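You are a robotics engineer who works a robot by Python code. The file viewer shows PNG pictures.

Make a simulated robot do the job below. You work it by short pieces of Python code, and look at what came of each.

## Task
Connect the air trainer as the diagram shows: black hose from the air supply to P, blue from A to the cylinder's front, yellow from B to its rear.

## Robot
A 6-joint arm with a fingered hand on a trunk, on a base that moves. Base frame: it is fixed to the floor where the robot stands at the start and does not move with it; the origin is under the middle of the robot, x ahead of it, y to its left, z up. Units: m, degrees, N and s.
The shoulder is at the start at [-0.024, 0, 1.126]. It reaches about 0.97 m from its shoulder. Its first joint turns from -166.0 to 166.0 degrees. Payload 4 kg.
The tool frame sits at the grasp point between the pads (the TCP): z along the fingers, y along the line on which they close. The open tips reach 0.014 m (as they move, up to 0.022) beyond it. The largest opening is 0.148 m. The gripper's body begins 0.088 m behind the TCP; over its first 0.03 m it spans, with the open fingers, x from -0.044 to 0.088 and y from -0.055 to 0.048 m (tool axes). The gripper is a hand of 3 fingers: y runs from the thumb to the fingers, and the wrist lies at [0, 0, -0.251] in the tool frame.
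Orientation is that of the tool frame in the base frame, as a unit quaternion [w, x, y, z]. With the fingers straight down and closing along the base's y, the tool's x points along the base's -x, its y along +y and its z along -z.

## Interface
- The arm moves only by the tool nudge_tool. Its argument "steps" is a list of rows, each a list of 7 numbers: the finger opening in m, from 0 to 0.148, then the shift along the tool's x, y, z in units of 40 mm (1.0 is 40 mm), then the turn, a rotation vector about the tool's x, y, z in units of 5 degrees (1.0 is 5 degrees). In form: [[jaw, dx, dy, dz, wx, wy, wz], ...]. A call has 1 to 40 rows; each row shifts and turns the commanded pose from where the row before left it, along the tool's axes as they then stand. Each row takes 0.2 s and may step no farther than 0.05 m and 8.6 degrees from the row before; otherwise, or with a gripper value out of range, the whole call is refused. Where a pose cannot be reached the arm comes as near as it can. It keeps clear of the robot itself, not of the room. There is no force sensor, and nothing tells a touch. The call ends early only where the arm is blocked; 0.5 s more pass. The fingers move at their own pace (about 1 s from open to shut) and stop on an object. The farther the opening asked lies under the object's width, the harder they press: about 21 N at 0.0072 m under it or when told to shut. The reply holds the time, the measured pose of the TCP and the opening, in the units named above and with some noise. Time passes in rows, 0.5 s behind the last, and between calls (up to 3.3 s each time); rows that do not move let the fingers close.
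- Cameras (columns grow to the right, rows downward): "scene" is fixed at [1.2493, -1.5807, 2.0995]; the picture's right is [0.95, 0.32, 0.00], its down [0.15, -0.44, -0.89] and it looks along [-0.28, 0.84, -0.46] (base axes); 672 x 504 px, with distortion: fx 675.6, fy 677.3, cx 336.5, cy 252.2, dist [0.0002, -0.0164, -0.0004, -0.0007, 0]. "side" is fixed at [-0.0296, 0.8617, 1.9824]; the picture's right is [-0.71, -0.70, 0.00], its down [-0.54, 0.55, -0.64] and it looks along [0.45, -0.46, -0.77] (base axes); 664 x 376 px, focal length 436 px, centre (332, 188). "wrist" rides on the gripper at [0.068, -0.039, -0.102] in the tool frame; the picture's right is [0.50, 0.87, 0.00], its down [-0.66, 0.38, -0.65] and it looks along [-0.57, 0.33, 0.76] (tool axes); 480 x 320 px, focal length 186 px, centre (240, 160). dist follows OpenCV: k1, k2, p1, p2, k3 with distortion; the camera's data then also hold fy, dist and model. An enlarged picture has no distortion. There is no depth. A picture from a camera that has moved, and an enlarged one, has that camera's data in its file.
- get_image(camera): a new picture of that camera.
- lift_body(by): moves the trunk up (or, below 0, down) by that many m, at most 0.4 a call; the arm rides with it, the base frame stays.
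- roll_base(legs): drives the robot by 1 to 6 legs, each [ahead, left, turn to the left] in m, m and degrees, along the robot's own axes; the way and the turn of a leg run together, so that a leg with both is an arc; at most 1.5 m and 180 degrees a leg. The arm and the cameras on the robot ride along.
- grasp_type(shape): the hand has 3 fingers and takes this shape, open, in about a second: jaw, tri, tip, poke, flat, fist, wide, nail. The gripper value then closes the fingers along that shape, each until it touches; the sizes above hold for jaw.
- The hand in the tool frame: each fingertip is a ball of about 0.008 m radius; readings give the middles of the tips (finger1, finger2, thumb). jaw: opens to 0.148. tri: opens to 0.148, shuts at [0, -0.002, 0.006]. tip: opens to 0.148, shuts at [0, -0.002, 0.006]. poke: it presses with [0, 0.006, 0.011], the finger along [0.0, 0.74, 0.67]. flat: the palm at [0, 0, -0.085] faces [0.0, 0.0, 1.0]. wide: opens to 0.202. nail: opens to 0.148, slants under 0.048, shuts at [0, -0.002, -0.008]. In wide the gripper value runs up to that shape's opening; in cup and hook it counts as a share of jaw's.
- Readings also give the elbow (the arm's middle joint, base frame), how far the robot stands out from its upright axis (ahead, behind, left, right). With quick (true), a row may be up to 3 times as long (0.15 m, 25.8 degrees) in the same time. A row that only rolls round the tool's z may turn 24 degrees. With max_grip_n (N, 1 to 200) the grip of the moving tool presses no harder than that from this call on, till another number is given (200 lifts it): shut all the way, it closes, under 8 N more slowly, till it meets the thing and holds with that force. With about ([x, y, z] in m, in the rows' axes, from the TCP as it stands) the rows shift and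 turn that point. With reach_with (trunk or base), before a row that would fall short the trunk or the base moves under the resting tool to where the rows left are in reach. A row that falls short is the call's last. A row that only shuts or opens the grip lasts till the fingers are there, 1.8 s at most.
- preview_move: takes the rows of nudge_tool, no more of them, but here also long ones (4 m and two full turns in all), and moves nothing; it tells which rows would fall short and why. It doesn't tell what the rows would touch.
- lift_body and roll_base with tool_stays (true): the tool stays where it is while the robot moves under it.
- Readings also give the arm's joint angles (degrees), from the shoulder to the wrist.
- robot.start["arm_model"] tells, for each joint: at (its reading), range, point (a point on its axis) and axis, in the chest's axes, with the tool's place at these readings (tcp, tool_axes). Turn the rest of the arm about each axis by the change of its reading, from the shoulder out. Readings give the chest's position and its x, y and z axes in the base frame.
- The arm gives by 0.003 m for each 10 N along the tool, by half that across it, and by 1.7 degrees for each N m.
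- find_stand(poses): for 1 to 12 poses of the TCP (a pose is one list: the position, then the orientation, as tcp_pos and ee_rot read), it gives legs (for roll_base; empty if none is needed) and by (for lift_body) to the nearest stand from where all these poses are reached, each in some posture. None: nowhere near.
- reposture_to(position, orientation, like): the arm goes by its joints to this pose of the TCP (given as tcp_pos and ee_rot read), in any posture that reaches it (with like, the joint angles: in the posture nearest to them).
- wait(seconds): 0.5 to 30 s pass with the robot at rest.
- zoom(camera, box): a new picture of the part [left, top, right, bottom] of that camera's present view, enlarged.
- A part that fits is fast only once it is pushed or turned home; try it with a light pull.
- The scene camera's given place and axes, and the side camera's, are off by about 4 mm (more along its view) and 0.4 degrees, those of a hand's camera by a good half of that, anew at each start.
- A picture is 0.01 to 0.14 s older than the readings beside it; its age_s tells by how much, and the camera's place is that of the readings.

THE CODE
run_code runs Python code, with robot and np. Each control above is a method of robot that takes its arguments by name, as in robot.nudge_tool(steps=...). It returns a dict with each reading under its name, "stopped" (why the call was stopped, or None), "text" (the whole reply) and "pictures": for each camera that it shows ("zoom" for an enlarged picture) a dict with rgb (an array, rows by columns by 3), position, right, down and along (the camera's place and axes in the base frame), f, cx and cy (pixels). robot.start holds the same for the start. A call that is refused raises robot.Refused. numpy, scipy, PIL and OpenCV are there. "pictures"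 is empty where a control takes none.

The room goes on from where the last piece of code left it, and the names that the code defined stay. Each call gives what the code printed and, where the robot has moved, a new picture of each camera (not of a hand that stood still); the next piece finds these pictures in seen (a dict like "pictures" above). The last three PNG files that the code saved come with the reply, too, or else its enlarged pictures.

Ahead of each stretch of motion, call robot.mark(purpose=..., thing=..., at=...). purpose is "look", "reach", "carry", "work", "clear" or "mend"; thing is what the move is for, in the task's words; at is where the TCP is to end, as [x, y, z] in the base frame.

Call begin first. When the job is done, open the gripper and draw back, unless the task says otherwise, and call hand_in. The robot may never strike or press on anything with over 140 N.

Request:
begin()

```text
The code runs in /workdir/runs/start0.
t: 0.0
tcp_pos: [0.3835, -0.1378, 0.988]
ee_rot: [0.0, 0.0, 1.0, 0.0]
grip_width: 0.1481
shape: jaw
fingertips: [[0.0708, 0.0416, 0.0059], [-0.0709, 0.0414, 0.0059], [0.0005, -0.0817, 0.0063]]
joint angles: [19.4, 13.3, 0.0, 116.1, 3.6, 43.5, -111.9]
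elbow: [0.138, -0.0407, 1.4628]
trunk travel left (down, up): [-0.275, 0.041]
robot x, y, heading: [0.0013, 0.0054, 0.0]
stands out: [0.468, 0.278, 0.339, 0.26]
chest position: [-0.0551, -0.0005, 1.1291]
chest axes: [[0.9913, 0.0, -0.1318], [0.0, 1.0, 0.0], [0.1318, 0.0, 0.9913]]
at 0 s; pictures: scene, wrist, side
```

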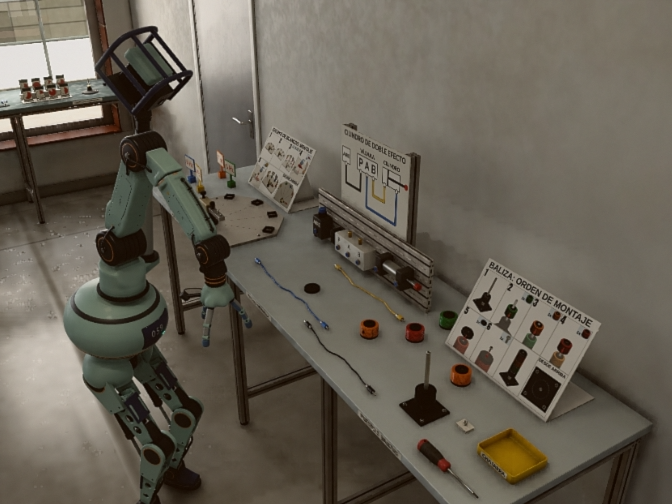

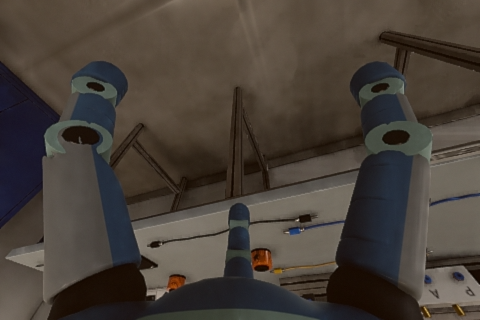

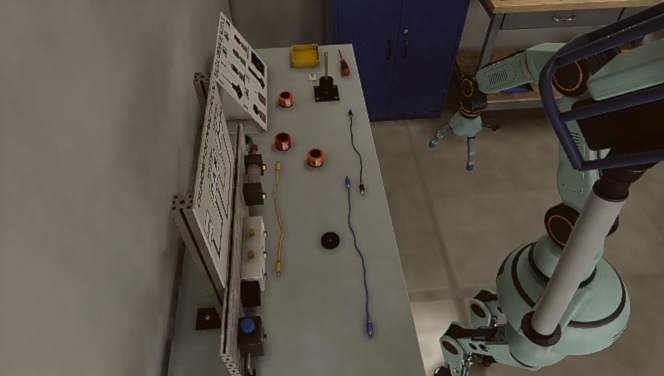

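```python
from PIL import Image
import json
print({k:v for k,v in robot.start.items() if k not in('pictures',)})
for k,p in robot.start['pictures'].items():
    print(k,{a:b for a,b in p.items() if a!='rgb'})
z=robot.zoom(camera='scene',box=[300,110,450,320])
z=robot.zoom(camera='scene',box=[305,195,435,310])
z=robot.zoom(camera='side',box=[190,130,340,376])
```

```text
{'stopped': None, 'text': 't: 0.0\ntcp_pos: [0.3835, -0.1378, 0.988]\nee_rot: [0.0, 0.0, 1.0, 0.0]\ngrip_width: 0.1481\nshape: jaw\nfingertips: [[0.0708, 0.0416, 0.0059], [-0.0709, 0.0414, 0.0059], [0.0005, -0.0817, 0.0063]]\njoint angles: [19.4, 13.3, 0.0, 116.1, 3.6, 43.5, -111.9]\nelbow: [0.138, -0.0407, 1.4628]\ntrunk travel left (down, up): [-0.275, 0.041]\nrobot x, y, heading: [0.0013, 0.0054, 0.0]\nstands out: [0.468, 0.278, 0.339, 0.26]\nchest position: [-0.0551, -0.0005, 1.1291]\nchest axes: [[0.9913, 0.0, -0.1318], [0.0, 1.0, 0.0], [0.1318, 0.0, 0.9913]]', 't': 0.0, 'tcp_pos': [0.3835, -0.1378, 0.988], 'ee_rot': [0.0, 0.0, 1.0, 0.0], 'grip_width': 0.1481, 'shape': 'jaw', 'fingertips': [[0.0708, 0.0416, 0.0059], [-0.0709, 0.0414, 0.0059], [0.0005, -0.0817, 0.0063]], 'joint angles': [19.4, 13.3, 0.0, 116.1, 3.6, 43.5, -111.9], 'elbow': [0.138, -0.0407, 1.4628], 'trunk travel left (down, up)': [-0.275, 0.041], 'robot x, y, heading': [0.0013, 0.0054, 0.0], 'stands out': [0.468, 0.278, 0.339, 0.26], 'chest position': [-0.0551, -0.0005, 1.1291], 'chest axes': [[0.9913, 0.0, -0.1318], [0.0, 1.0, 0.0], [0.1318, 0.0, 0.9913]], 'arm_model': {'at': [19.39, 13.3, 0.0, 116.06, 3.64, 43.55, -111.87], 'range': [[-164.0, 164.0], [-84.0, 118.0], [0.0, 0.0], [2.0, 147.0], [-164.0, 164.0], [-115.0, 115.0], [-172.0, 172.0]], 'point': [[0.03, 0.0, -0.1675], [0.03, 0.0, 0.0], [0.0544, -0.0086, 0.1093], [0.1461, -0.0409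, 0.3556], [0.2495, -0.0773, 0.3149], [0.4209, -0.1376, 0.1658], [0.4302, -0.1376, 0.0965]], 'axis': [[0.0, 0.0, -1.0], [0.3319, 0.9433, 0.0], [0.0, 0.0, 0.0], [0.3319, 0.9433, 0.0], [0.7293, -0.2567, -0.6342], [0.3692, 0.9281, 0.049], [0.1318, -0.0001, -0.9913]], 'slides': [False, False, False, False, False, False, False], 'tcp': [0.454, -0.1376, -0.0827], 'tool_axes': [[-0.9913, -0.0001, -0.1318], [-0.0001, 1.0, -0.0001], [0.1318, -0.0001, -0.9913]]}}
scene {'position': array([ 1.2493, -1.5807,  2.0995]), 'right': array([0.9483, 0.3174, 0.    ]), 'down': array([ 0.1475, -0.4408, -0.8854]), 'along': array([-0.281 ,  0.8396, -0.4649]), 'f': 675.6, 'cx': 336.5, 'cy': 252.2, 'fy': 677.3, 'dist': array([ 0.0002, -0.0164, -0.0004, -0.0007,  0.    ]), 'model': 'radial', 'age_s': 0.055}
wrist {'position': array([ 0.3178, -0.178 ,  1.0889]), 'right': array([-0.4998,  0.8662, -0.0014]), 'down': array([0.6556, 0.3793, 0.6528]), 'along': array([ 0.566 ,  0.3253, -0.7574]), 'f': 185.7, 'cx': 240.0, 'cy': 160.0, 'age_s': 0.042}
side {'position': array([-0.0296,  0.8617,  1.9824]), 'right': array([-0.7115, -0.7026,  0.    ]), 'down': array([-0.5391,  0.5459, -0.6414]), 'along': array([ 0.4507, -0.4564, -0.7672]), 'f': 435.8, 'cx': 332.0, 'cy': 188.0, 'age_s': 0.041}
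at 0 s; pictures: 002_zoom.png, 003_zoom.png, 004_zoom.png
```

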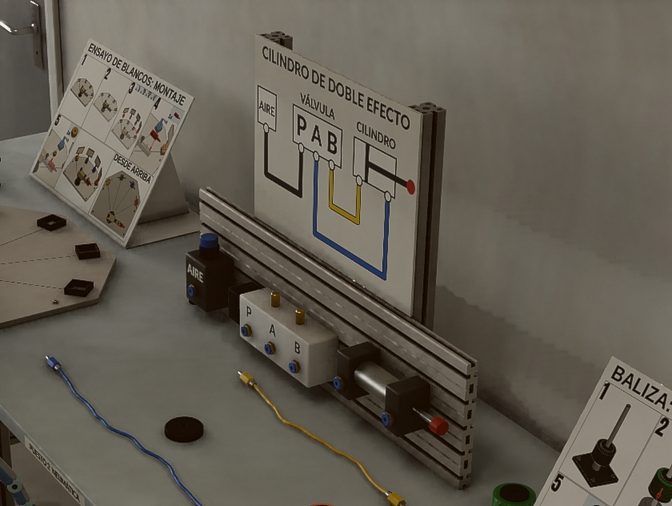

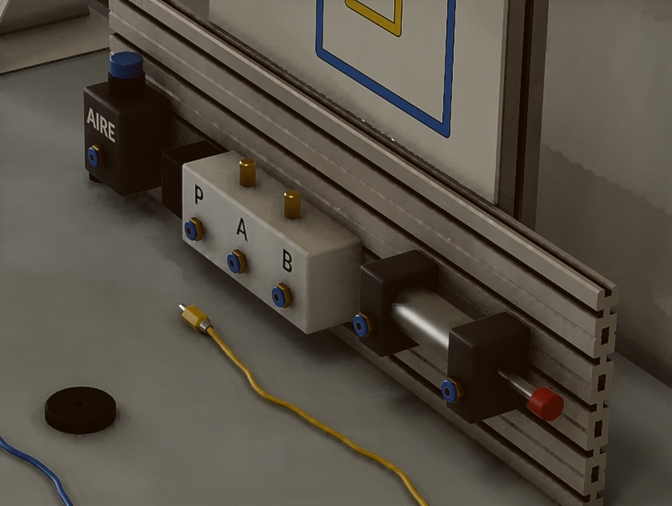

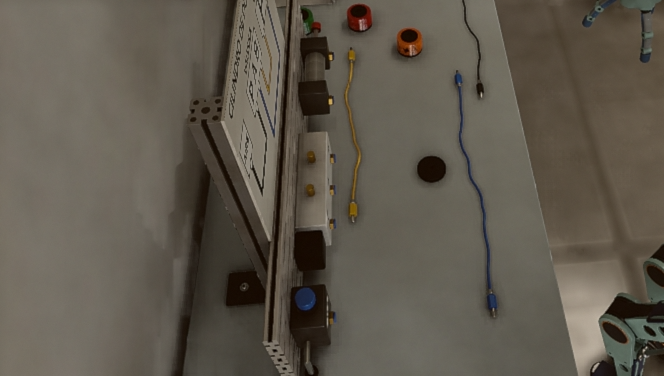

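```python
import cv2, pickle
from scipy.spatial.transform import Rotation as Rot
np.set_printoptions(precision=4,suppress=True)
def zoom(cam,box):
    r=robot.zoom(camera=cam,box=[float(b) for b in box]); return r['pictures']['zoom']
def zc(cam,cx,cy,k=6):
    W,H={'scene':(672,504),'side':(664,376),'wrist':(480,320)}[cam]
    w,h=W/k,H/k
    l=min(max(cx-w/2,0),W-w);t=min(max(cy-h/2,0),H-h)
    return zoom(cam,[l,t,l+w,t+h])
def ray(p,u,v):
    x=(u-p['cx'])/p['f'];y=(v-p['cy'])/p.get('fy',p['f'])
    if 'dist' in p and p['dist'] is not None and np.any(p['dist']):
        K=np.array([[p['f'],0,p['cx']],[0,p.get('fy',p['f']),p['cy']],[0,0,1]])
        x,y=cv2.undistortPoints(np.array([[[u,v]]],float),K,np.array(p['dist'],float))[0,0]
    d=np.array(p['along'])+x*np.array(p['right'])+y*np.array(p['down'])
    return np.array(p['position'],float),d/np.linalg.norm(d)
def proj(p,X):
    d=np.array(X)-p['position']
    x,y,z=d@p['right'],d@p['down'],d@p['along']
    return np.array([p['cx']+p['f']*x/z,p['cy']+p.get('fy',p['f'])*y/z])
def tri(*obs):
    A=np.zeros((3,3));b=np.zeros(3);rs=[]
    for p,u,v in obs:
        o,d=ray(p,u,v);M=np.eye(3)-np.outer(d,d);A+=M;b+=M@o;rs.append((o,M))
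    X=np.linalg.solve(A,b)
    return X,[float(np.linalg.norm(M@(X-o))) for o,M in rs]
def onplane(p,u,v,val,ax=2):
    o,d=ray(p,u,v);return o+d*(val-o[ax])/d[ax]
def save(p,name,s=1,gain=1.0):
    a=p['rgb'] if isinstance(p,dict) else p
    a=np.clip(a.astype(float)*gain,0,255).astype(np.uint8)
    if s!=1:a=cv2.resize(a,None,fx=s,fy=s,interpolation=cv2.INTER_CUBIC)
    Image.fromarray(a).save(name)
Z={}
Z['s1']=zc('scene',345,240)
Z['s2']=zc('scene',380,275)
Z['d1']=zc('side',262,200)
for k in Z: print(k,{a:b for a,b in Z[k].items() if a!='rgb'},Z[k]['rgb'].shape)
```

```text
s1 {'position': array([ 1.2493, -1.5807,  2.0995]), 'right': array([0.9483, 0.3174, 0.    ]), 'down': array([ 0.1475, -0.4408, -0.8854]), 'along': array([-0.281 ,  0.8396, -0.4649]), 'f': 4053.4, 'cx': 284.9, 'cy': 325.7, 'age_s': 0.055} (506, 672, 3)
s2 {'position': array([ 1.2493, -1.5807,  2.0995]), 'right': array([0.9483, 0.3174, 0.    ]), 'down': array([ 0.1475, -0.4408, -0.8854]), 'along': array([-0.281 ,  0.8396, -0.4649]), 'f': 4053.4, 'cx': 74.7, 'cy': 116.3, 'age_s': 0.055} (506, 672, 3)
d1 {'position': array([-0.0296,  0.8617,  1.9824]), 'right': array([-0.7115, -0.7026,  0.    ]), 'down': array([-0.5391,  0.5459, -0.6414]), 'along': array([ 0.4507, -0.4564, -0.7672]), 'f': 2616.1, 'cx': 752.3, 'cy': 116.0, 'age_s': 0.041} (376, 664, 3)
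at 0 s; pictures: 005_zoom.png, 006_zoom.png, 007_zoom.png
```

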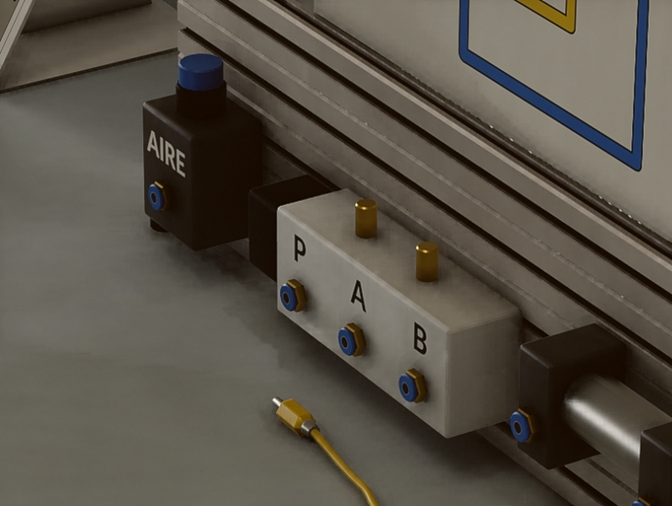

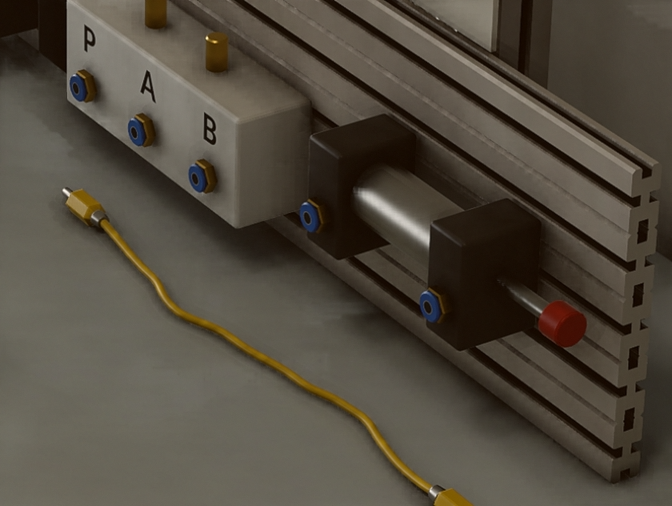

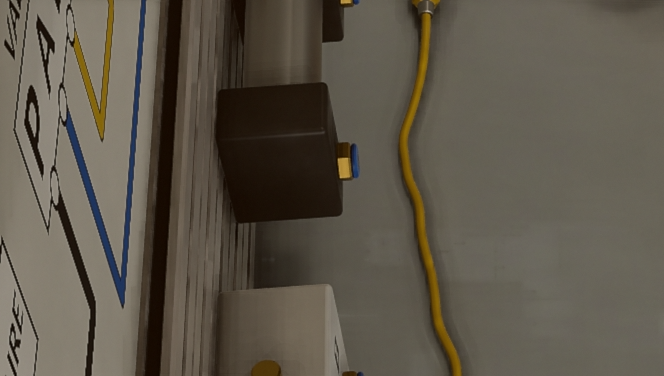

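```python
Z['d2']=zc('side',262,170)
Z['d3']=zc('side',262,262)
Z['d4']=zc('side',262,335)
```

```text
at 0 s; pictures: 008_zoom.png, 009_zoom.png, 010_zoom.png
```

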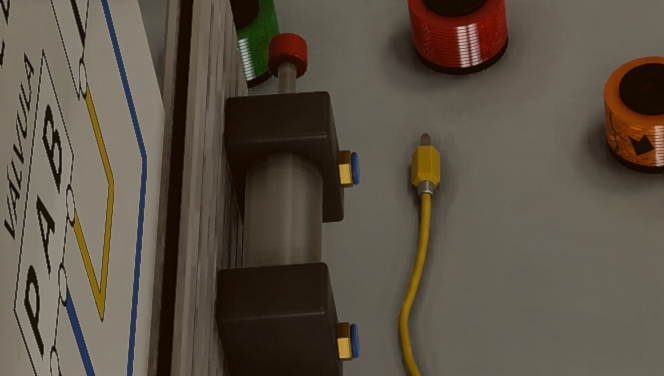

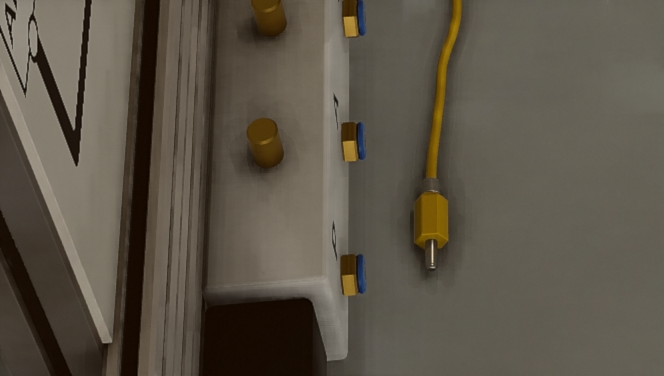

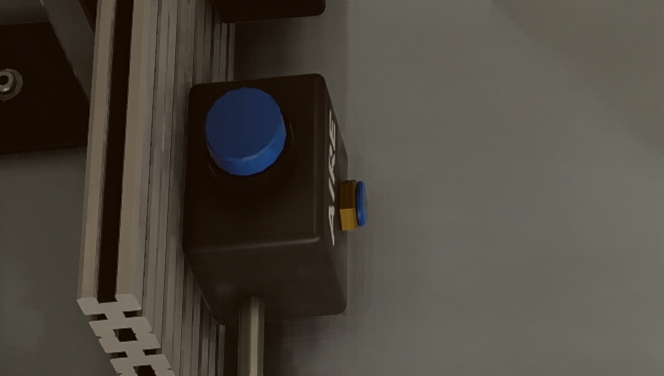

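```python
Z['s3']=zc('scene',270,270)
Z['s4']=zc('scene',320,325)
Z['s5']=zc('scene',385,355)
```

```text
at 0 s; pictures: 011_zoom.png, 012_zoom.png, 013_zoom.png
```

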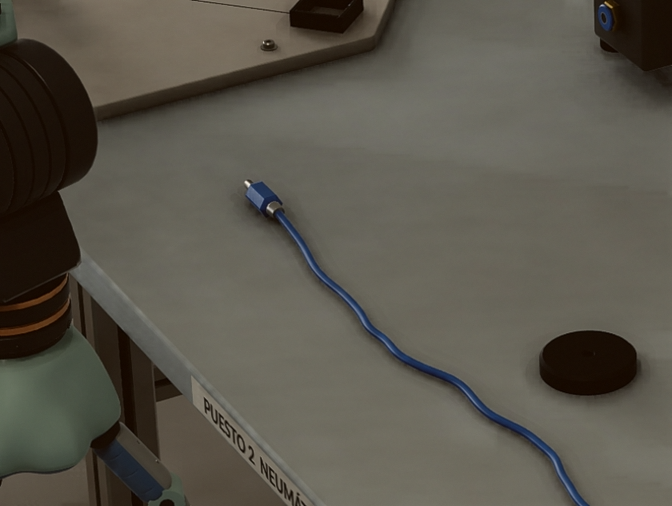

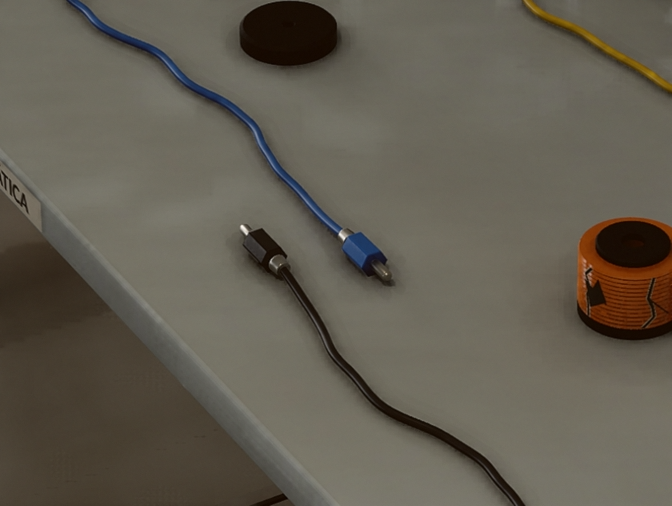

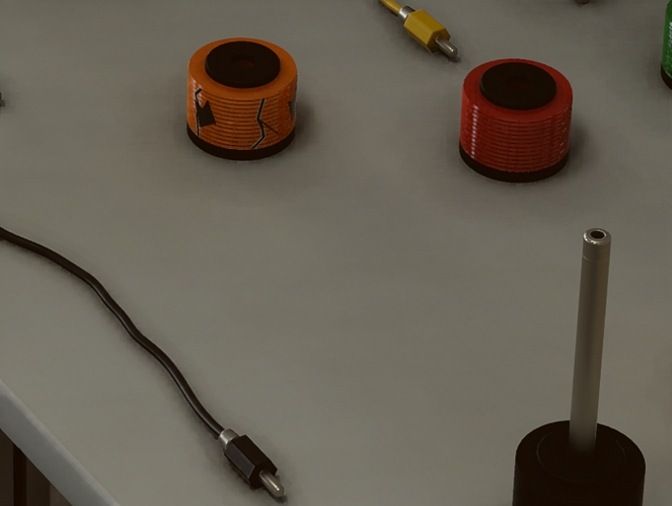

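```python
Z['d5']=zc('side',355,185)
Z['d6']=zc('side',368,325)
Z['d7']=zc('side',350,120)
```

```text
at 0 s; pictures: 014_zoom.png, 015_zoom.png, 016_zoom.png
```

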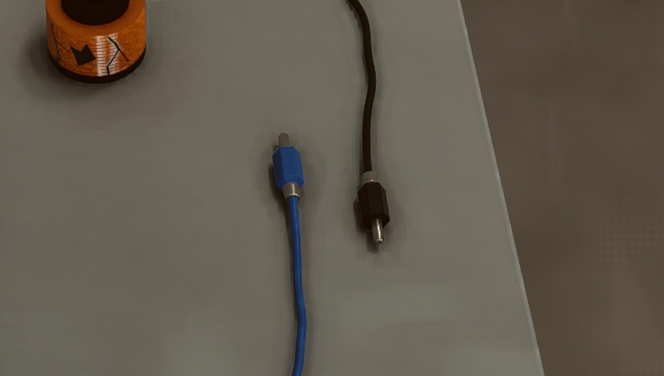

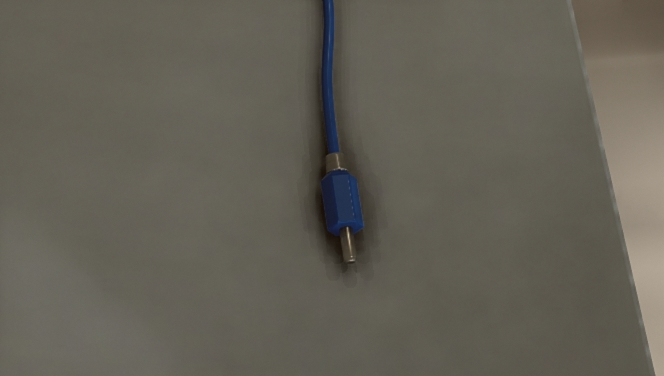

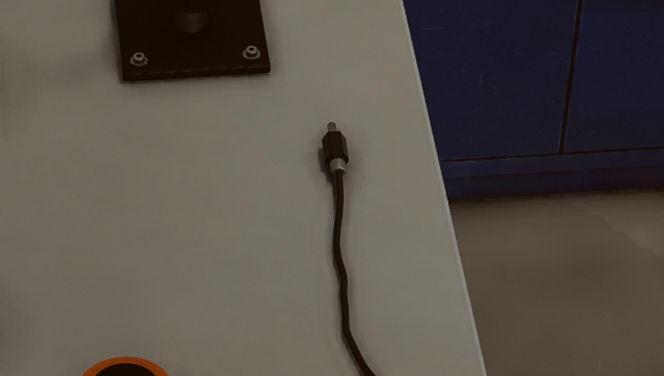

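```python
obs={
'AIR':[('s1',155,197),('d4',363,203)],
'P':[('s1',288,297),('d3',363,274)],
'A':[('s1',346,341),('d3',363,141)],
'B':[('s1',407,388),('d3',363,16)],
'REAR':[('s2',308,218),('d2',357,341)],
'FRONT':[('s2',428,306),('d2',357,168)],
'y1tip':[('s2',64,189),('d3',431,268)],
'y1back':[('s2',104,222),('d3',432,179)],
'y2tip':[('s5',456,57),('d2',426,135)],
'y2back':[('s5',401,10),('d2',426,194)],
'b1tip':[('s3',246,181),('d6',351,262)],
'b1back':[('s3',278,212),('d6',333,154)],
'b2tip':[('s4',390,279),('d5',283,134)],
'b2back':[('s4',342,233),('d5',292,196)],
'k1tip':[('s4',242,226),('d5',379,242)],
'k1back':[('s4',283,269),('d5',368,173)],
'k2tip':[('s5',282,495),('d7',331,123)],
'k2back':[('s5',223,434),('d7',339,170)],
'knob':[('s1',201,66),('d4',245,122)],
'sil1':[('s1',366,204),('d3',262,130)],
'disc':[('s4',289,22),('side',330,239)],
'orange':[('s5',243,62),('side',316,155)],
'red':[('s5',520,82),('side',283,138)],
}
Z['side']=robot.start['pictures']['side'];Z['scene']=robot.start['pictures']['scene']
PT={}
for k,o in obs.items():
    X,e=tri(*[(Z[a],u,v) for a,u,v in o]);PT[k]=X;print(k,X,np.round(e,4))
for k in ['y1','y2','b1','b2','k1','k2']:
    d=PT[k+'tip']-PT[k+'back'];print(k,np.linalg.norm(d),np.degrees(np.arctan2(d[1],d[0])))
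d=PT['FRONT']-PT['AIR'];print(np.degrees(np.arctan2(d[1],d[0])),np.linalg.norm(d))
```

```text
AIR [0.3844 0.6897 0.9171] [0.0137 0.0137]
P [0.515  0.5801 0.9167] [0.0133 0.0133]
A [0.5686 0.5347 0.9168] [0.0129 0.0129]
B [0.6228 0.4887 0.9167] [0.0124 0.0124]
REAR [0.7143 0.411  0.9462] [0.012 0.012]
FRONT [0.8061 0.3337 0.9469] [0.0115 0.0115]
y1tip [0.5194 0.5411 0.8649] [0.0127 0.0127]
y1back [0.5564 0.5087 0.8645] [0.0129 0.0129]
y2tip [0.8647 0.2446 0.8621] [0.0113 0.0113]
y2back [0.826  0.277  0.8651] [0.0107 0.0107]
b1tip [0.2104 0.492  0.8675] [0.0132 0.0132]
b1back [0.2477 0.4607 0.8674] [0.0125 0.0125]
b2tip [0.6405 0.1263 0.864 ] [0.0118 0.0118]
b2back [0.6028 0.1577 0.8663] [0.0109 0.0109]
k1tip [0.5471 0.1482 0.8654] [0.0116 0.0116]
k1back [0.5841 0.1154 0.8661] [0.0109 0.0109]
k2tip [ 0.8733 -0.1394  0.8636] [0.0103 0.0103]
k2back [ 0.8356 -0.1072  0.8656] [0.0098 0.0098]
knob [0.4088 0.7157 1.0042] [0.0137 0.0137]
sil1 [0.5657 0.5842 0.9877] [0.0127 0.0127]
disc [0.4982 0.3525 0.8708] [0.0125 0.0125]
orange [0.7668 0.1519 0.8967] [0.0135 0.0135]
red [0.9118 0.1762 0.8983] [0.0133 0.0133]
y1 0.04924137644014393 138.80903720605627
y2 0.05050632339024656 -39.921834844401886
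b1 0.04870028182910011 139.94784470962247
b2 0.04909851338784733 -39.812441859665256
k1 0.04943183182913019 138.4363481394486
k2 0.049607776300853786 -40.50967119743966
-40.174974676110956 0.5527182904221493
at 0 s; pictures: none, as the robot has not moved
```

```python
Z['h1']=zc('scene',222,310,5)
Z['h2']=zc('side',464,135,4)
Z['w0']=robot.start['pictures']['wrist']
def Rq(q): return Rot.from_quat([q[1],q[2],q[3],q[0]])
def tips(r):
    return np.array(r['tcp_pos'])+Rq(r['ee_rot']).apply(np.array(r['fingertips']))
T=tips(robot.start);print(T)
for k in ['h1','h2']:
    a=Z[k]['rgb'].copy()
    a=np.clip(a*1.6,0,255).astype(np.uint8)
    for X in T:
        uv=proj(Z[k],X);print(k,uv);cv2.circle(a,(int(uv[0]),int(uv[1])),3,(255,0,0),-1)
    save(a,k+'.png',1.5)
save(Z['w0'],'w0.png',2.5,1.6)
```

```text
[[ 0.3127 -0.0962  0.9821]
 [ 0.4544 -0.0964  0.9821]
 [ 0.383  -0.2195  0.9817]]
h1 [213.7872 292.1218]
h1 [428.018  334.3718]
h1 [217.7468 428.6741]
h2 [354.871  315.5249]
h2 [206.7772 225.6091]
h2 [365.369  194.2701]
at 0 s; pictures: h1.png, h2.png, w0.png
```

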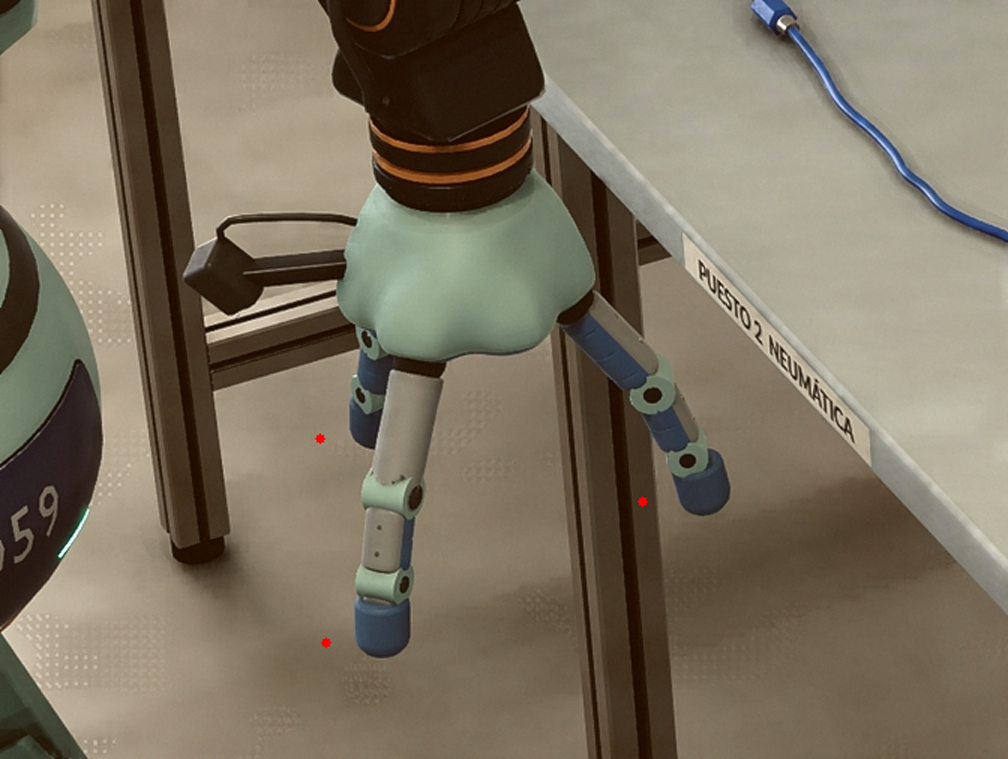

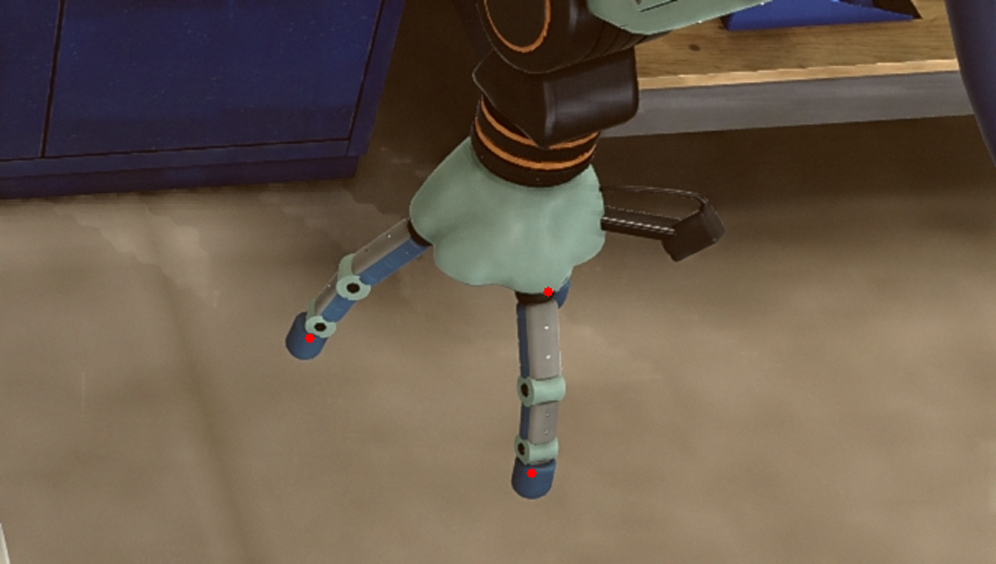

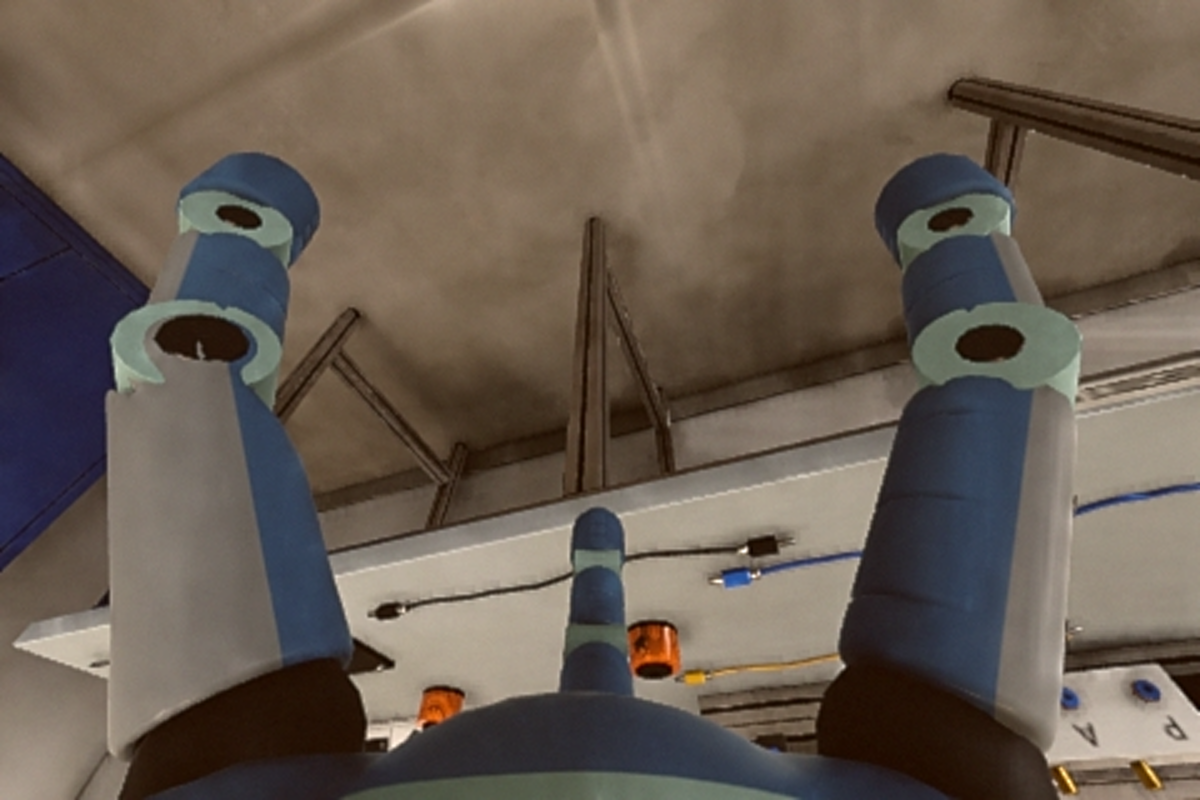

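```python
from scipy.optimize import least_squares
print(Z['w0']['position'],Z['w0']['right'])
Z['w1']=zoom('wrist',[240,190,360,290])
Z['w2']=zoom('wrist',[400,240,480,320])
Z['w3']=zoom('wrist',[130,200,250,290])
for k in ['w1','w2','w3']: print(k,{a:b for a,b in Z[k].items() if a!='rgb'},Z[k]['rgb'].shape)
```

```text
[ 0.3178 -0.178   1.0889] [-0.4998  0.8662 -0.0014]
w1 {'position': array([ 0.3178, -0.178 ,  1.0889]), 'right': array([-0.4998,  0.8662, -0.0014]), 'down': array([0.6556, 0.3793, 0.6528]), 'along': array([ 0.566 ,  0.3253, -0.7574]), 'f': 594.2, 'cx': 48.0, 'cy': -96.0, 'age_s': 0.042} (320, 480, 3)
w2 {'position': array([ 0.3178, -0.178 ,  1.0889]), 'right': array([-0.4998,  0.8662, -0.0014]), 'down': array([0.6556, 0.3793, 0.6528]), 'along': array([ 0.566 ,  0.3253, -0.7574]), 'f': 742.7, 'cx': -480.0, 'cy': -320.0, 'age_s': 0.042} (320, 480, 3)
w3 {'position': array([ 0.3178, -0.178 ,  1.0889]), 'right': array([-0.4998,  0.8662, -0.0014]), 'down': array([0.6556, 0.3793, 0.6528]), 'along': array([ 0.566 ,  0.3253, -0.7574]), 'f': 660.2, 'cx': 417.8, 'cy': -142.2, 'age_s': 0.042} (320, 480, 3)
at 0 s; pictures: 019_zoom.png, 020_zoom.png, 021_zoom.png
```

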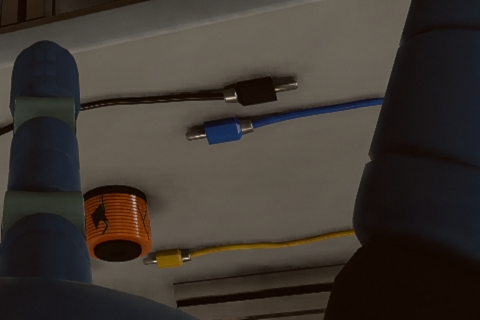

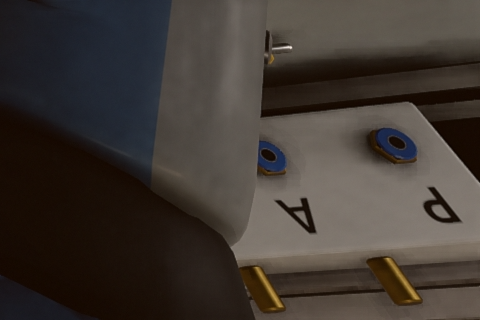

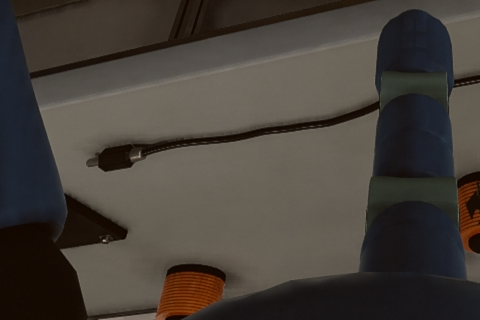

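```python
def camof(p):
    pos=np.array(p['position'])
    if np.linalg.norm(pos-Z['scene']['position'])<1e-3: return 'scene'
    if np.linalg.norm(pos-Z['side']['position'])<1e-3: return 'side'
    return 'wrist'
CAL={c:np.zeros(6) for c in ['scene','side','wrist']}
def cor(p,cal=None):
    c=(cal or CAL)[camof(p)]
    R=np.array([p['right'],p['down'],p['along']]).T
    U_,_,V_=np.linalg.svd(R);R=U_@V_
    R2=R@Rot.from_rotvec(c[:3]).as_matrix()
    q=dict(p);q['position']=np.array(p['position'])+R@c[3:];q['right'],q['down'],q['along']=R2.T
    return q
OBS=[]  # (name, pic key, u, v, sigma px)
for k,o in obs.items():
    for a,u,v in o:
        if k in('disc','orange','red'): continue
        OBS.append((k,a,u,v,1.5))
OBS+=[('P','w2',397,143,1.5),('A','w2',268,156,1.5),('y1tip','w2',291,48,2),('k1tip','w1',298,85,1.5),('k1back','w1',224,95,1.5),('b2tip','w1',187,134,1.5),('b2back','w1',253,124,1.5),('y2tip','w1',144,261,2),('y2back','w1',191,256,2),('k2tip','w3',87,164,1.5),('k2back','w3',144,151,1.5)]
KNOWN={'f1_0':T[0],'f2_0':T[1],'th_0':T[2]}
OBS+=[('th_0','h1',383/1.5,631/1.5,2),('f2_0','h1',703/1.5,489/1.5,2),('f1_0','h1',374/1.5,424/1.5,3),('f1_0','h2',532/1.5,478/1.5,2),('f2_0','h2',305/1.5,341/1.5,2),
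 ('f2_0','w0',598/2.5,533/2.5,1.0),('th_0','w0',260/2.5,207/2.5,2.5),('f1_0','w0',935/2.5,207/2.5,2.5)]
PORTS=['AIR','P','A','B','REAR','FRONT']
def BA(verbose=True,extra=None):
    global CAL
    names=sorted({o[0] for o in OBS if o[0] not in KNOWN})
    for n in names:
        if n not in PT: PT[n]=tri(*[(cor(Z[a]),u,v) for m,a,u,v,s in OBS if m==n])[0]
    cams=['scene','side','wrist']
    x0=np.concatenate([CAL[c] for c in cams]+[PT[n] for n in names])
    def unpack(x):
        return {c:x[6*i:6*i+6] for i,c in enumerate(cams)},{**KNOWN,**{n:x[18+3*i:21+3*i] for i,n in enumerate(names)}}
    def f(x):
        cal,pt=unpack(x);r=[];cc={}
        for n,a,u,v,s in OBS:
            if a not in cc: cc[a]=cor(Z[a],cal)
            r+=list((proj(cc[a],pt[n])-[u,v])/s)
        for c in cams:
            k=0.6 if c=='wrist' else 1
            r+=list(cal[c][:3]/np.radians(0.4*k))+list(cal[c][3:]/(np.array([.004,.004,.006])*k))
        d=pt['FRONT']-pt['AIR'];nn=np.array([-d[1],d[0],0]);nn/=np.linalg.norm(nn)
        for n in ['P','A','B','REAR']: r.append((pt[n]-pt['AIR'])@nn/0.0005)
        for n in ['AIR','A','B']: r.append((pt[n][2]-pt['P'][2])/0.0003)
        r.append((pt['REAR'][2]-pt['FRONT'][2])/0.0003)
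        zs=np.array([pt[k+'back'][2] for k in ['y1','y2','b1','b2','k1','k2']]);r+=list((zs-zs.mean())/0.0008)
        if extra: r+=extra(cal,pt)
        return np.array(r)
    s=least_squares(f,x0,x_scale=0.01,loss='soft_l1',f_scale=2)
    CAL,pt=unpack(s.x);PT.update(pt)
    if verbose:
        for c in cams: print(c,np.degrees(CAL[c][:3]),CAL[c][3:]*1000)
        rr=s.fun[:2*len(OBS)].reshape(-1,2)
        print('rms',np.sqrt((rr**2).mean()))
        for o,e in zip(OBS,rr):
            if np.linalg.norm(e)>2: print('  big',o,e*o[4])
    global U,N,ANG
    d=PT['FRONT']-PT['AIR'];ANG=np.arctan2(d[1],d[0]);U=np.array([np.cos(ANG),np.sin(ANG),0]);N=np.array([-U[1],U[0],0])
    return s
def tb(X): return np.array([np.dot(X,U),np.dot(X,N),X[2]])
def bt(u,n,z): return u*U+n*N+np.array([0,0,z])
s=BA()
print(np.degrees(ANG))
for k in PT: print(k,PT[k],tb(PT[k]))
```

```text
scene [-0.108  -0.5679 -0.1234] [-3.0111  0.4443  3.1156]
side [-0.1037  0.0609 -0.2223] [ 0.3488 -2.2686  0.3352]
wrist [ 0.0399 -0.0758 -0.1186] [ 3.0969 -0.5888  5.129 ]
rms 0.4814722096028289
-39.80163948059755
AIR [0.3693 0.6823 0.9165] [-0.153   0.7606  0.9165]
P [0.4997 0.5737 0.9166] [0.0166 0.7607 0.9166]
A [0.5535 0.5289 0.9166] [0.0867 0.7607 0.9166]
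B [0.6077 0.4836 0.9166] [0.1573 0.7606 0.9166]
REAR [0.6992 0.4073 0.9464] [0.2764 0.7605 0.9464]
FRONT [0.791  0.3309 0.9464] [0.3959 0.7606 0.9464]
y1tip [0.5047 0.5348 0.8643] [0.0455 0.7339 0.8643]
y1back [0.5415 0.5028 0.8643] [0.0942 0.7329 0.8643]
y2tip [0.8498 0.2424 0.8621] [0.4977 0.7302 0.8621]
y2back [0.8113 0.2741 0.8647] [0.4479 0.7299 0.8647]
b1tip [0.1973 0.4827 0.8647] [-0.1574  0.4972  0.8647]
b1back [0.235  0.4517 0.8647] [-0.1086  0.4974  0.8647]
b2tip [0.6281 0.1216 0.8629] [0.4047 0.4954 0.8629]
b2back [0.5906 0.1521 0.8647] [0.3564 0.4949 0.8647]
k1tip [0.5357 0.1416 0.8645] [0.3209 0.4517 0.8645]
k1back [0.5723 0.1094 0.8645] [0.3696 0.4504 0.8645]
k2tip [ 0.8621 -0.142   0.8634] [0.7533 0.4428 0.8634]
k2back [ 0.8239 -0.11    0.8643] [0.7034 0.4429 0.8643]
knob [0.3935 0.7086 1.0039] [-0.1513  0.7962  1.0039]
sil1 [0.5503 0.5788 0.9877] [0.0522 0.7969 0.9877]
disc [0.4982 0.3525 0.8708] [0.1571 0.5897 0.8708]
orange [0.7668 0.1519 0.8967] [0.4919 0.6076 0.8967]
red [0.9118 0.1762 0.8983] [0.5878 0.719  0.8983]
f1_0 [ 0.3127 -0.0962  0.9821] [0.3018 0.1263 0.9821]
f2_0 [ 0.4544 -0.0964  0.9821] [0.4108 0.2168 0.9821]
th_0 [ 0.383  -0.2195  0.9817] [0.4348 0.0765 0.9817]
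at 0 s; pictures: none, as the robot has not moved
```

```python
def crop(p,cx,cy,w,h,s,gain=1.8,grid=10):
    a=p['rgb'];x0=int(cx-w/2);y0=int(cy-h/2)
    M=np.array([[s,0,-(x0-0.5)*s-0.5],[0,s,-(y0-0.5)*s-0.5]],float)
    b=cv2.warpAffine(a,M,(w*s,h*s),flags=cv2.INTER_CUBIC)
    b=np.clip(255*(b/255.*gain)**0.8,0,255).astype(np.uint8)
    if grid:
        for x in range((x0//grid+1)*grid,x0+w,grid):
            X=int((x-x0+0.5)*s);cv2.line(b,(X,0),(X,6),(255,255,0),1)
            if x%(2*grid)==0: cv2.putText(b,str(x),(X-12,18),0,0.38,(255,255,0),1)
        for y in range((y0//grid+1)*grid,y0+h,grid):
            Y=int((y-y0+0.5)*s);cv2.line(b,(0,Y),(6,Y),(255,255,0),1)
            if y%(2*grid)==0: cv2.putText(b,str(y),(8,Y+4),0,0.38,(255,255,0),1)
    return b
im=np.hstack([crop(Z['d3'],432,222,70,120,6),crop(Z['d6'],342,208,70,120,6),crop(Z['d4'],352,205,70,120,6)])
save(im,'a.png')
im=np.hstack([crop(Z['s4'],366,256,80,80,8),crop(Z['s1'],410,386,80,80,8)])
save(im,'b.png')
# block corners
def S(a,u,v): return (cor(Z[a]),u,v)
n0=0.7606
def onN(a,u,v,n):
    o,d=ray(*S(a,u,v));return tb(o+d*(n-o@N)/(d@N))
def onZ(a,u,v,z): return tb(onplane(*S(a,u,v),z))
for nm,o in {'valve TFL':[('s1',278,208),('d3',325,280)],'valve TFR':[('s1',447,332),('d1',328,286)],'valve BFL':[('s1',278,308),('d3',347,358)],'air TFL':[('s1',143,103),('d4',320,238)],'air TFR':[('s1',194,137),('d4',321,75)],'air BFR':[('s1',195,250),('d4',347,150)],'rear TFL':[('s2',309,137),('d1',326,133)],'rear TFR':[('s2',336,158),('d1',326,84)],'front TFR':[('s2',463,246),('d2',329,93)]}.items():
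    X,e=tri(*[S(*q) for q in o]);print(nm,tb(X),np.round(e,4))
```

```text
valve TFL [-0.0117  0.7714  0.9647] [0.0002 0.0002]
valve TFR [0.1847 0.7714 0.9646] [0.0006 0.0006]
valve BFL [-0.0122  0.7707  0.8928] [0.0004 0.0004]
air TFL [-0.1861  0.7713  0.9695] [0.0001 0.0001]
air TFR [-0.1199  0.7718  0.9707] [0.0004 0.0004]
air BFR [-0.1184  0.7706  0.889 ] [0.0002 0.0002]
rear TFL [0.2603 0.7708 0.9892] [0.0001 0.0001]
rear TFR [0.2907 0.77   0.99  ] [0.0009 0.0009]
front TFR [0.4114 0.7708 0.9896] [0.0004 0.0004]
at 0 s; pictures: a.png, b.png
```

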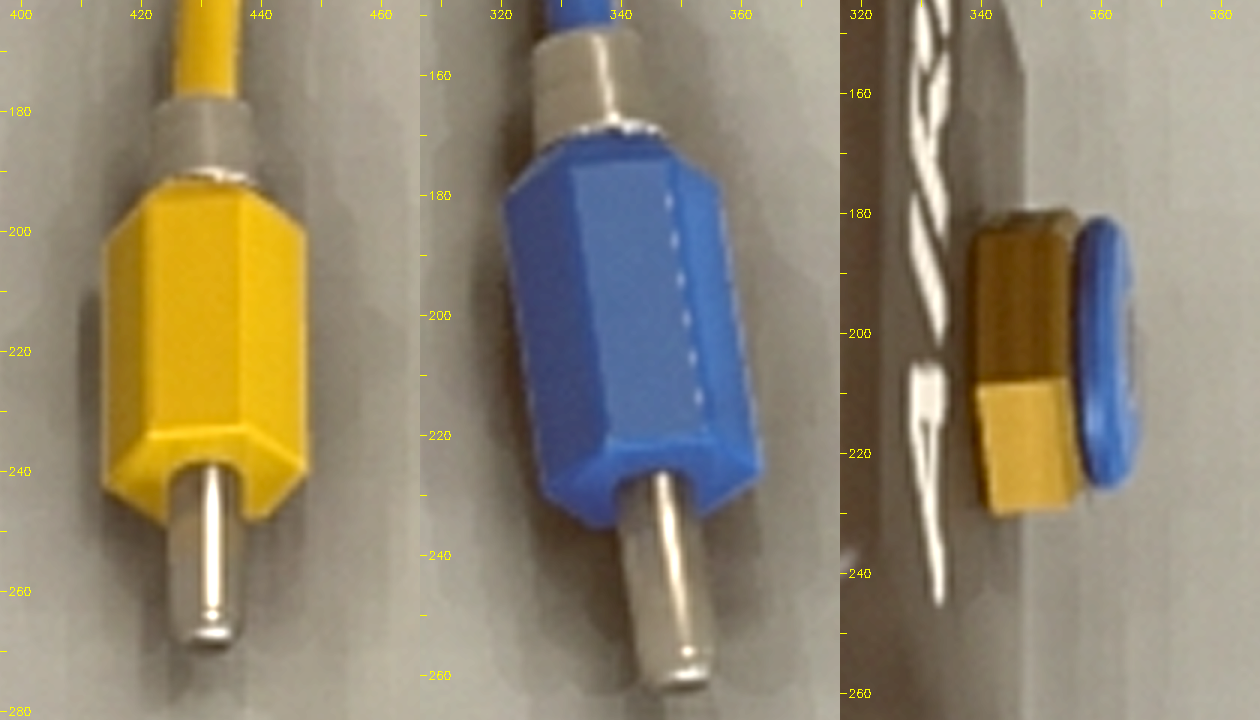

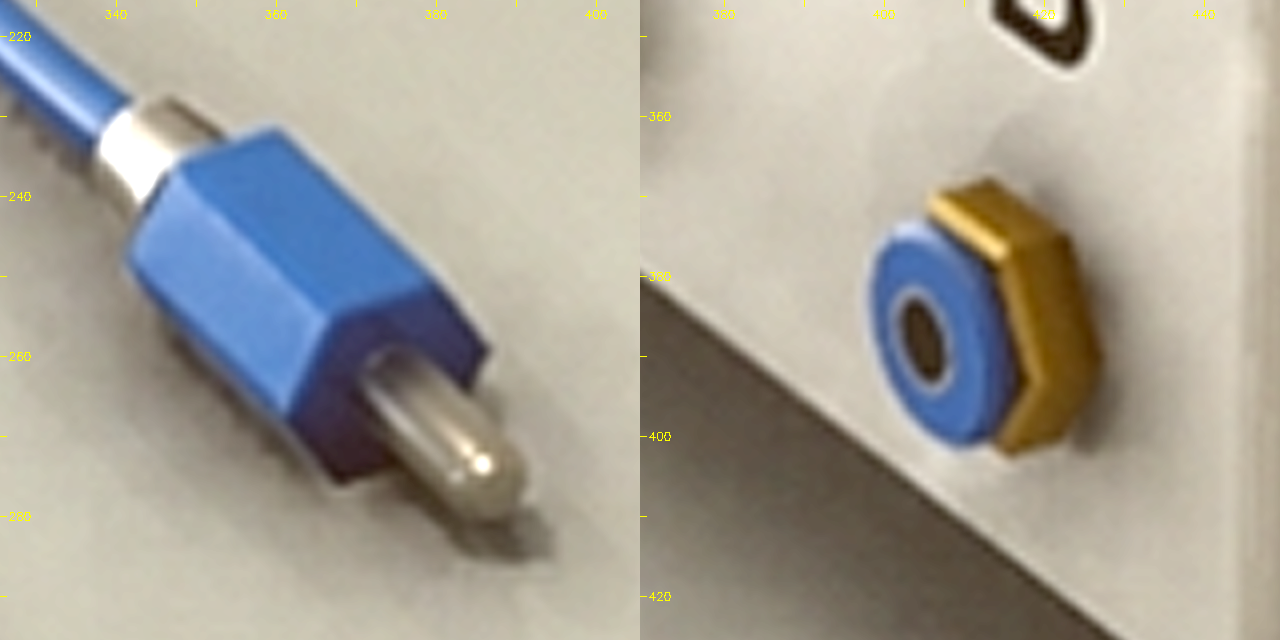

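```python
for nm,(u,v) in dict(LB=(413.7,202),LF=(414,242.5),RB=(447.5,200),RF=(448,240),stemL=(424.5,255),stemR=(437,255),tip=(431,269),ferL=(422.3,185),ferR=(439.3,185),ferback=(431,181),hoseL=(425.7,172),hoseR=(436.3,172)).items():
    print(nm,onZ('d3',u,v,0.8645)*1000)
for nm,(u,v) in dict(LB=(320.5,181),LF=(327.5,230),RB=(356.5,179),RF=(363.5,226),tip=(348.5,262),ferback=(334,157)).items():
    print(nm,onZ('d6',u,v,0.8645)*1000)
print('hole',onN('s1',401.7,387,n0),onN('s1',408.3,389,n0),onN('s1',404.5,382.3,n0),onN('s1',405.5,393.6,n0))
print('collar',onN('s1',403.5,374,n0),onN('s1',407,401,n0))
print('edge',onZ('d6',570,5,0.857),onZ('d6',645,370,0.857),onZ('d7',404,5,0.857),onZ('d5',540,370,0.857))
for nm,o in {'disc':[('s4',289,22),('side',330,239)],'orange':[('s5',243,62),('side',316,155)],'red':[('s5',520,82),('side',283,138)],'rod':[('s2',570,328),('d2',289,42)],'postTop':[('s5',597,236),('side',326,49)]}.items():
    X,e=tri(*[S(*q) for q in o]);print(nm,tb(X),np.round(e,4))
print('railfront top',onZ('d4',138,300,1.03), onN('s2',640,175,0.83))
Z['r1']=zoom('scene',[50,20,330,504])
```

```text
LB [ 81.9585 741.815  864.5   ]
LF [ 59.7865 741.9396 864.5   ]
RB [ 81.5443 725.4567 864.5   ]
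RF [ 59.6254 725.6623 864.5   ]
stemL [ 52.5807 737.0206 864.5   ]
stemR [ 52.026  731.0669 864.5   ]
tip [ 44.8009 734.0468 864.5   ]
ferL [ 91.0203 737.5247 864.5   ]
ferR [ 90.2521 729.2695 864.5   ]
ferback [ 92.863  733.2636 864.5   ]
hoseL [ 98.1523 735.7643 864.5   ]
hoseR [ 97.6717 730.5982 864.5   ]
LB [-120.2119  504.9935  864.5   ]
LF [-142.4027  505.142   864.5   ]
RB [-120.7909  489.0023  864.5   ]
RF [-142.1031  489.2083  864.5   ]
tip [-157.2683  498.1487  864.5   ]
ferback [-109.8431  497.4203  864.5   ]
hole [0.1513 0.7606 0.9144] [0.1587 0.7606 0.9165] [0.1544 0.7606 0.9191] [0.1557 0.7606 0.9118]
collar [0.1532 0.7606 0.9242] [0.1575 0.7606 0.9075]
edge [-0.0441  0.3761  0.857 ] [-0.2123  0.3787  0.857 ] [0.879  0.3759 0.857 ] [0.2312 0.3772 0.857 ]
disc [0.1512 0.5763 0.8697] [0.0002 0.0002]
orange [0.4839 0.5966 0.8961] [0.0025 0.0025]
red [0.5778 0.7085 0.8979] [0.0026 0.0026]
rod [0.4782 0.796  0.9634] [0.0001 0.0001]
postTop [0.8733 0.5224 1.0572] [0.0027 0.0027]
railfront top [-0.2256  0.8286  1.03  ] [0.4872 0.83   1.053 ]
at 0 s; pictures: 022_zoom.png
```

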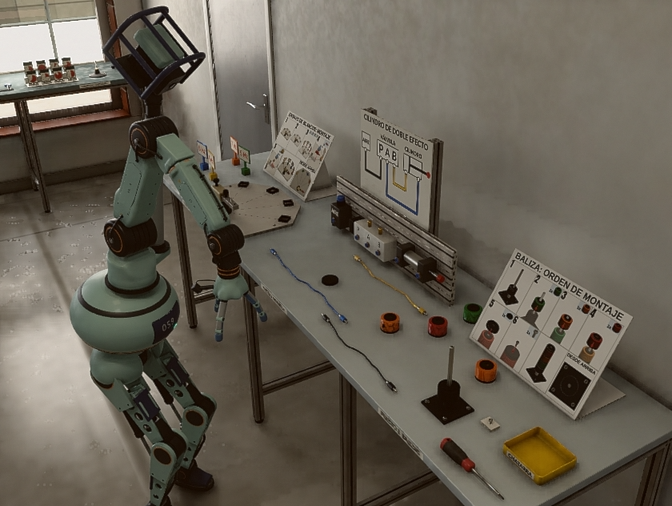

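```python
R0=Rq(robot.start['ee_rot']);P0=np.array(robot.start['tcp_pos'])
def fingerpt(a,u,v,az,off):
    e=np.array([np.cos(az),np.sin(az),0]);t=np.array([-e[1],e[0],0])
    o,d=ray(*S(a,u,v));o=R0.inv().apply(o-P0);d=R0.inv().apply(d)
    sg=np.sign(o@t);X=o+d*(sg*off-o@t)/(d@t);return np.array([X@e,X[2]])*1000
az=np.radians(150)
for nm,(u,v),off in [('base',(575,307),0),('pip',(653,395),.008),('dip',(688,460),.008),('tip',(703,489),0)]:print('h1',nm,fingerpt('h1',u/1.5,v/1.5,az,off))
for nm,(u,v),off in [('base',(420,232),0),('pip',(352,287),.008),('dip',(319,326),.008),('tip',(305,341),0)]:print('h2',nm,fingerpt('h2',u/1.5,v/1.5,az,off))
for nm,(u,v),off in [('pip',(203,339),.008),('dip',(239,216),.008)]:print('w',nm,fingerpt('w0',u/2.5,v/2.5,np.radians(-90),off))
for nm,(u,v),off in [('pip',(989,343),.008),('dip',(950,219),.008)]:print('w',nm,fingerpt('w0',u/2.5,v/2.5,np.radians(30),off))
print('legs',onZ('scene',244,424,0),onZ('scene',181,334,0),onZ('w0',594/2.5,220/2.5,0),onZ('w0',955/2.5,90/2.5,0),onZ('w0',355/2.5,313/2.5,0))
Z['r1']=zoom('scene',[30,240,380,504])
Z['r2']=zoom('side',[380,180,664,376])
```

```text
h1 base [ 40.5813 -83.3316]
h1 pip [ 67.1546 -45.132 ]
h1 dip [ 78.5746 -13.7146]
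h1 tip [83.7704  5.7572]
h2 base [ 40.3776 -82.2081]
h2 pip [ 67.1198 -44.2307]
h2 dip [ 78.6832 -12.8179]
h2 tip [83.4827  7.2501]
w pip [ 65.2212 -44.1205]
w dip [ 76.8822 -13.978 ]
w pip [ 65.3854 -44.7452]
w dip [ 76.3556 -14.0919]
legs [-0.2421  0.4266  0.    ] [-1.0671  0.4262  0.    ] [0.5057 0.4253 0.    ] [-0.245   0.4326  0.    ] [1.1892 0.4359 0.    ]
at 0 s; pictures: 023_zoom.png, 024_zoom.png
```

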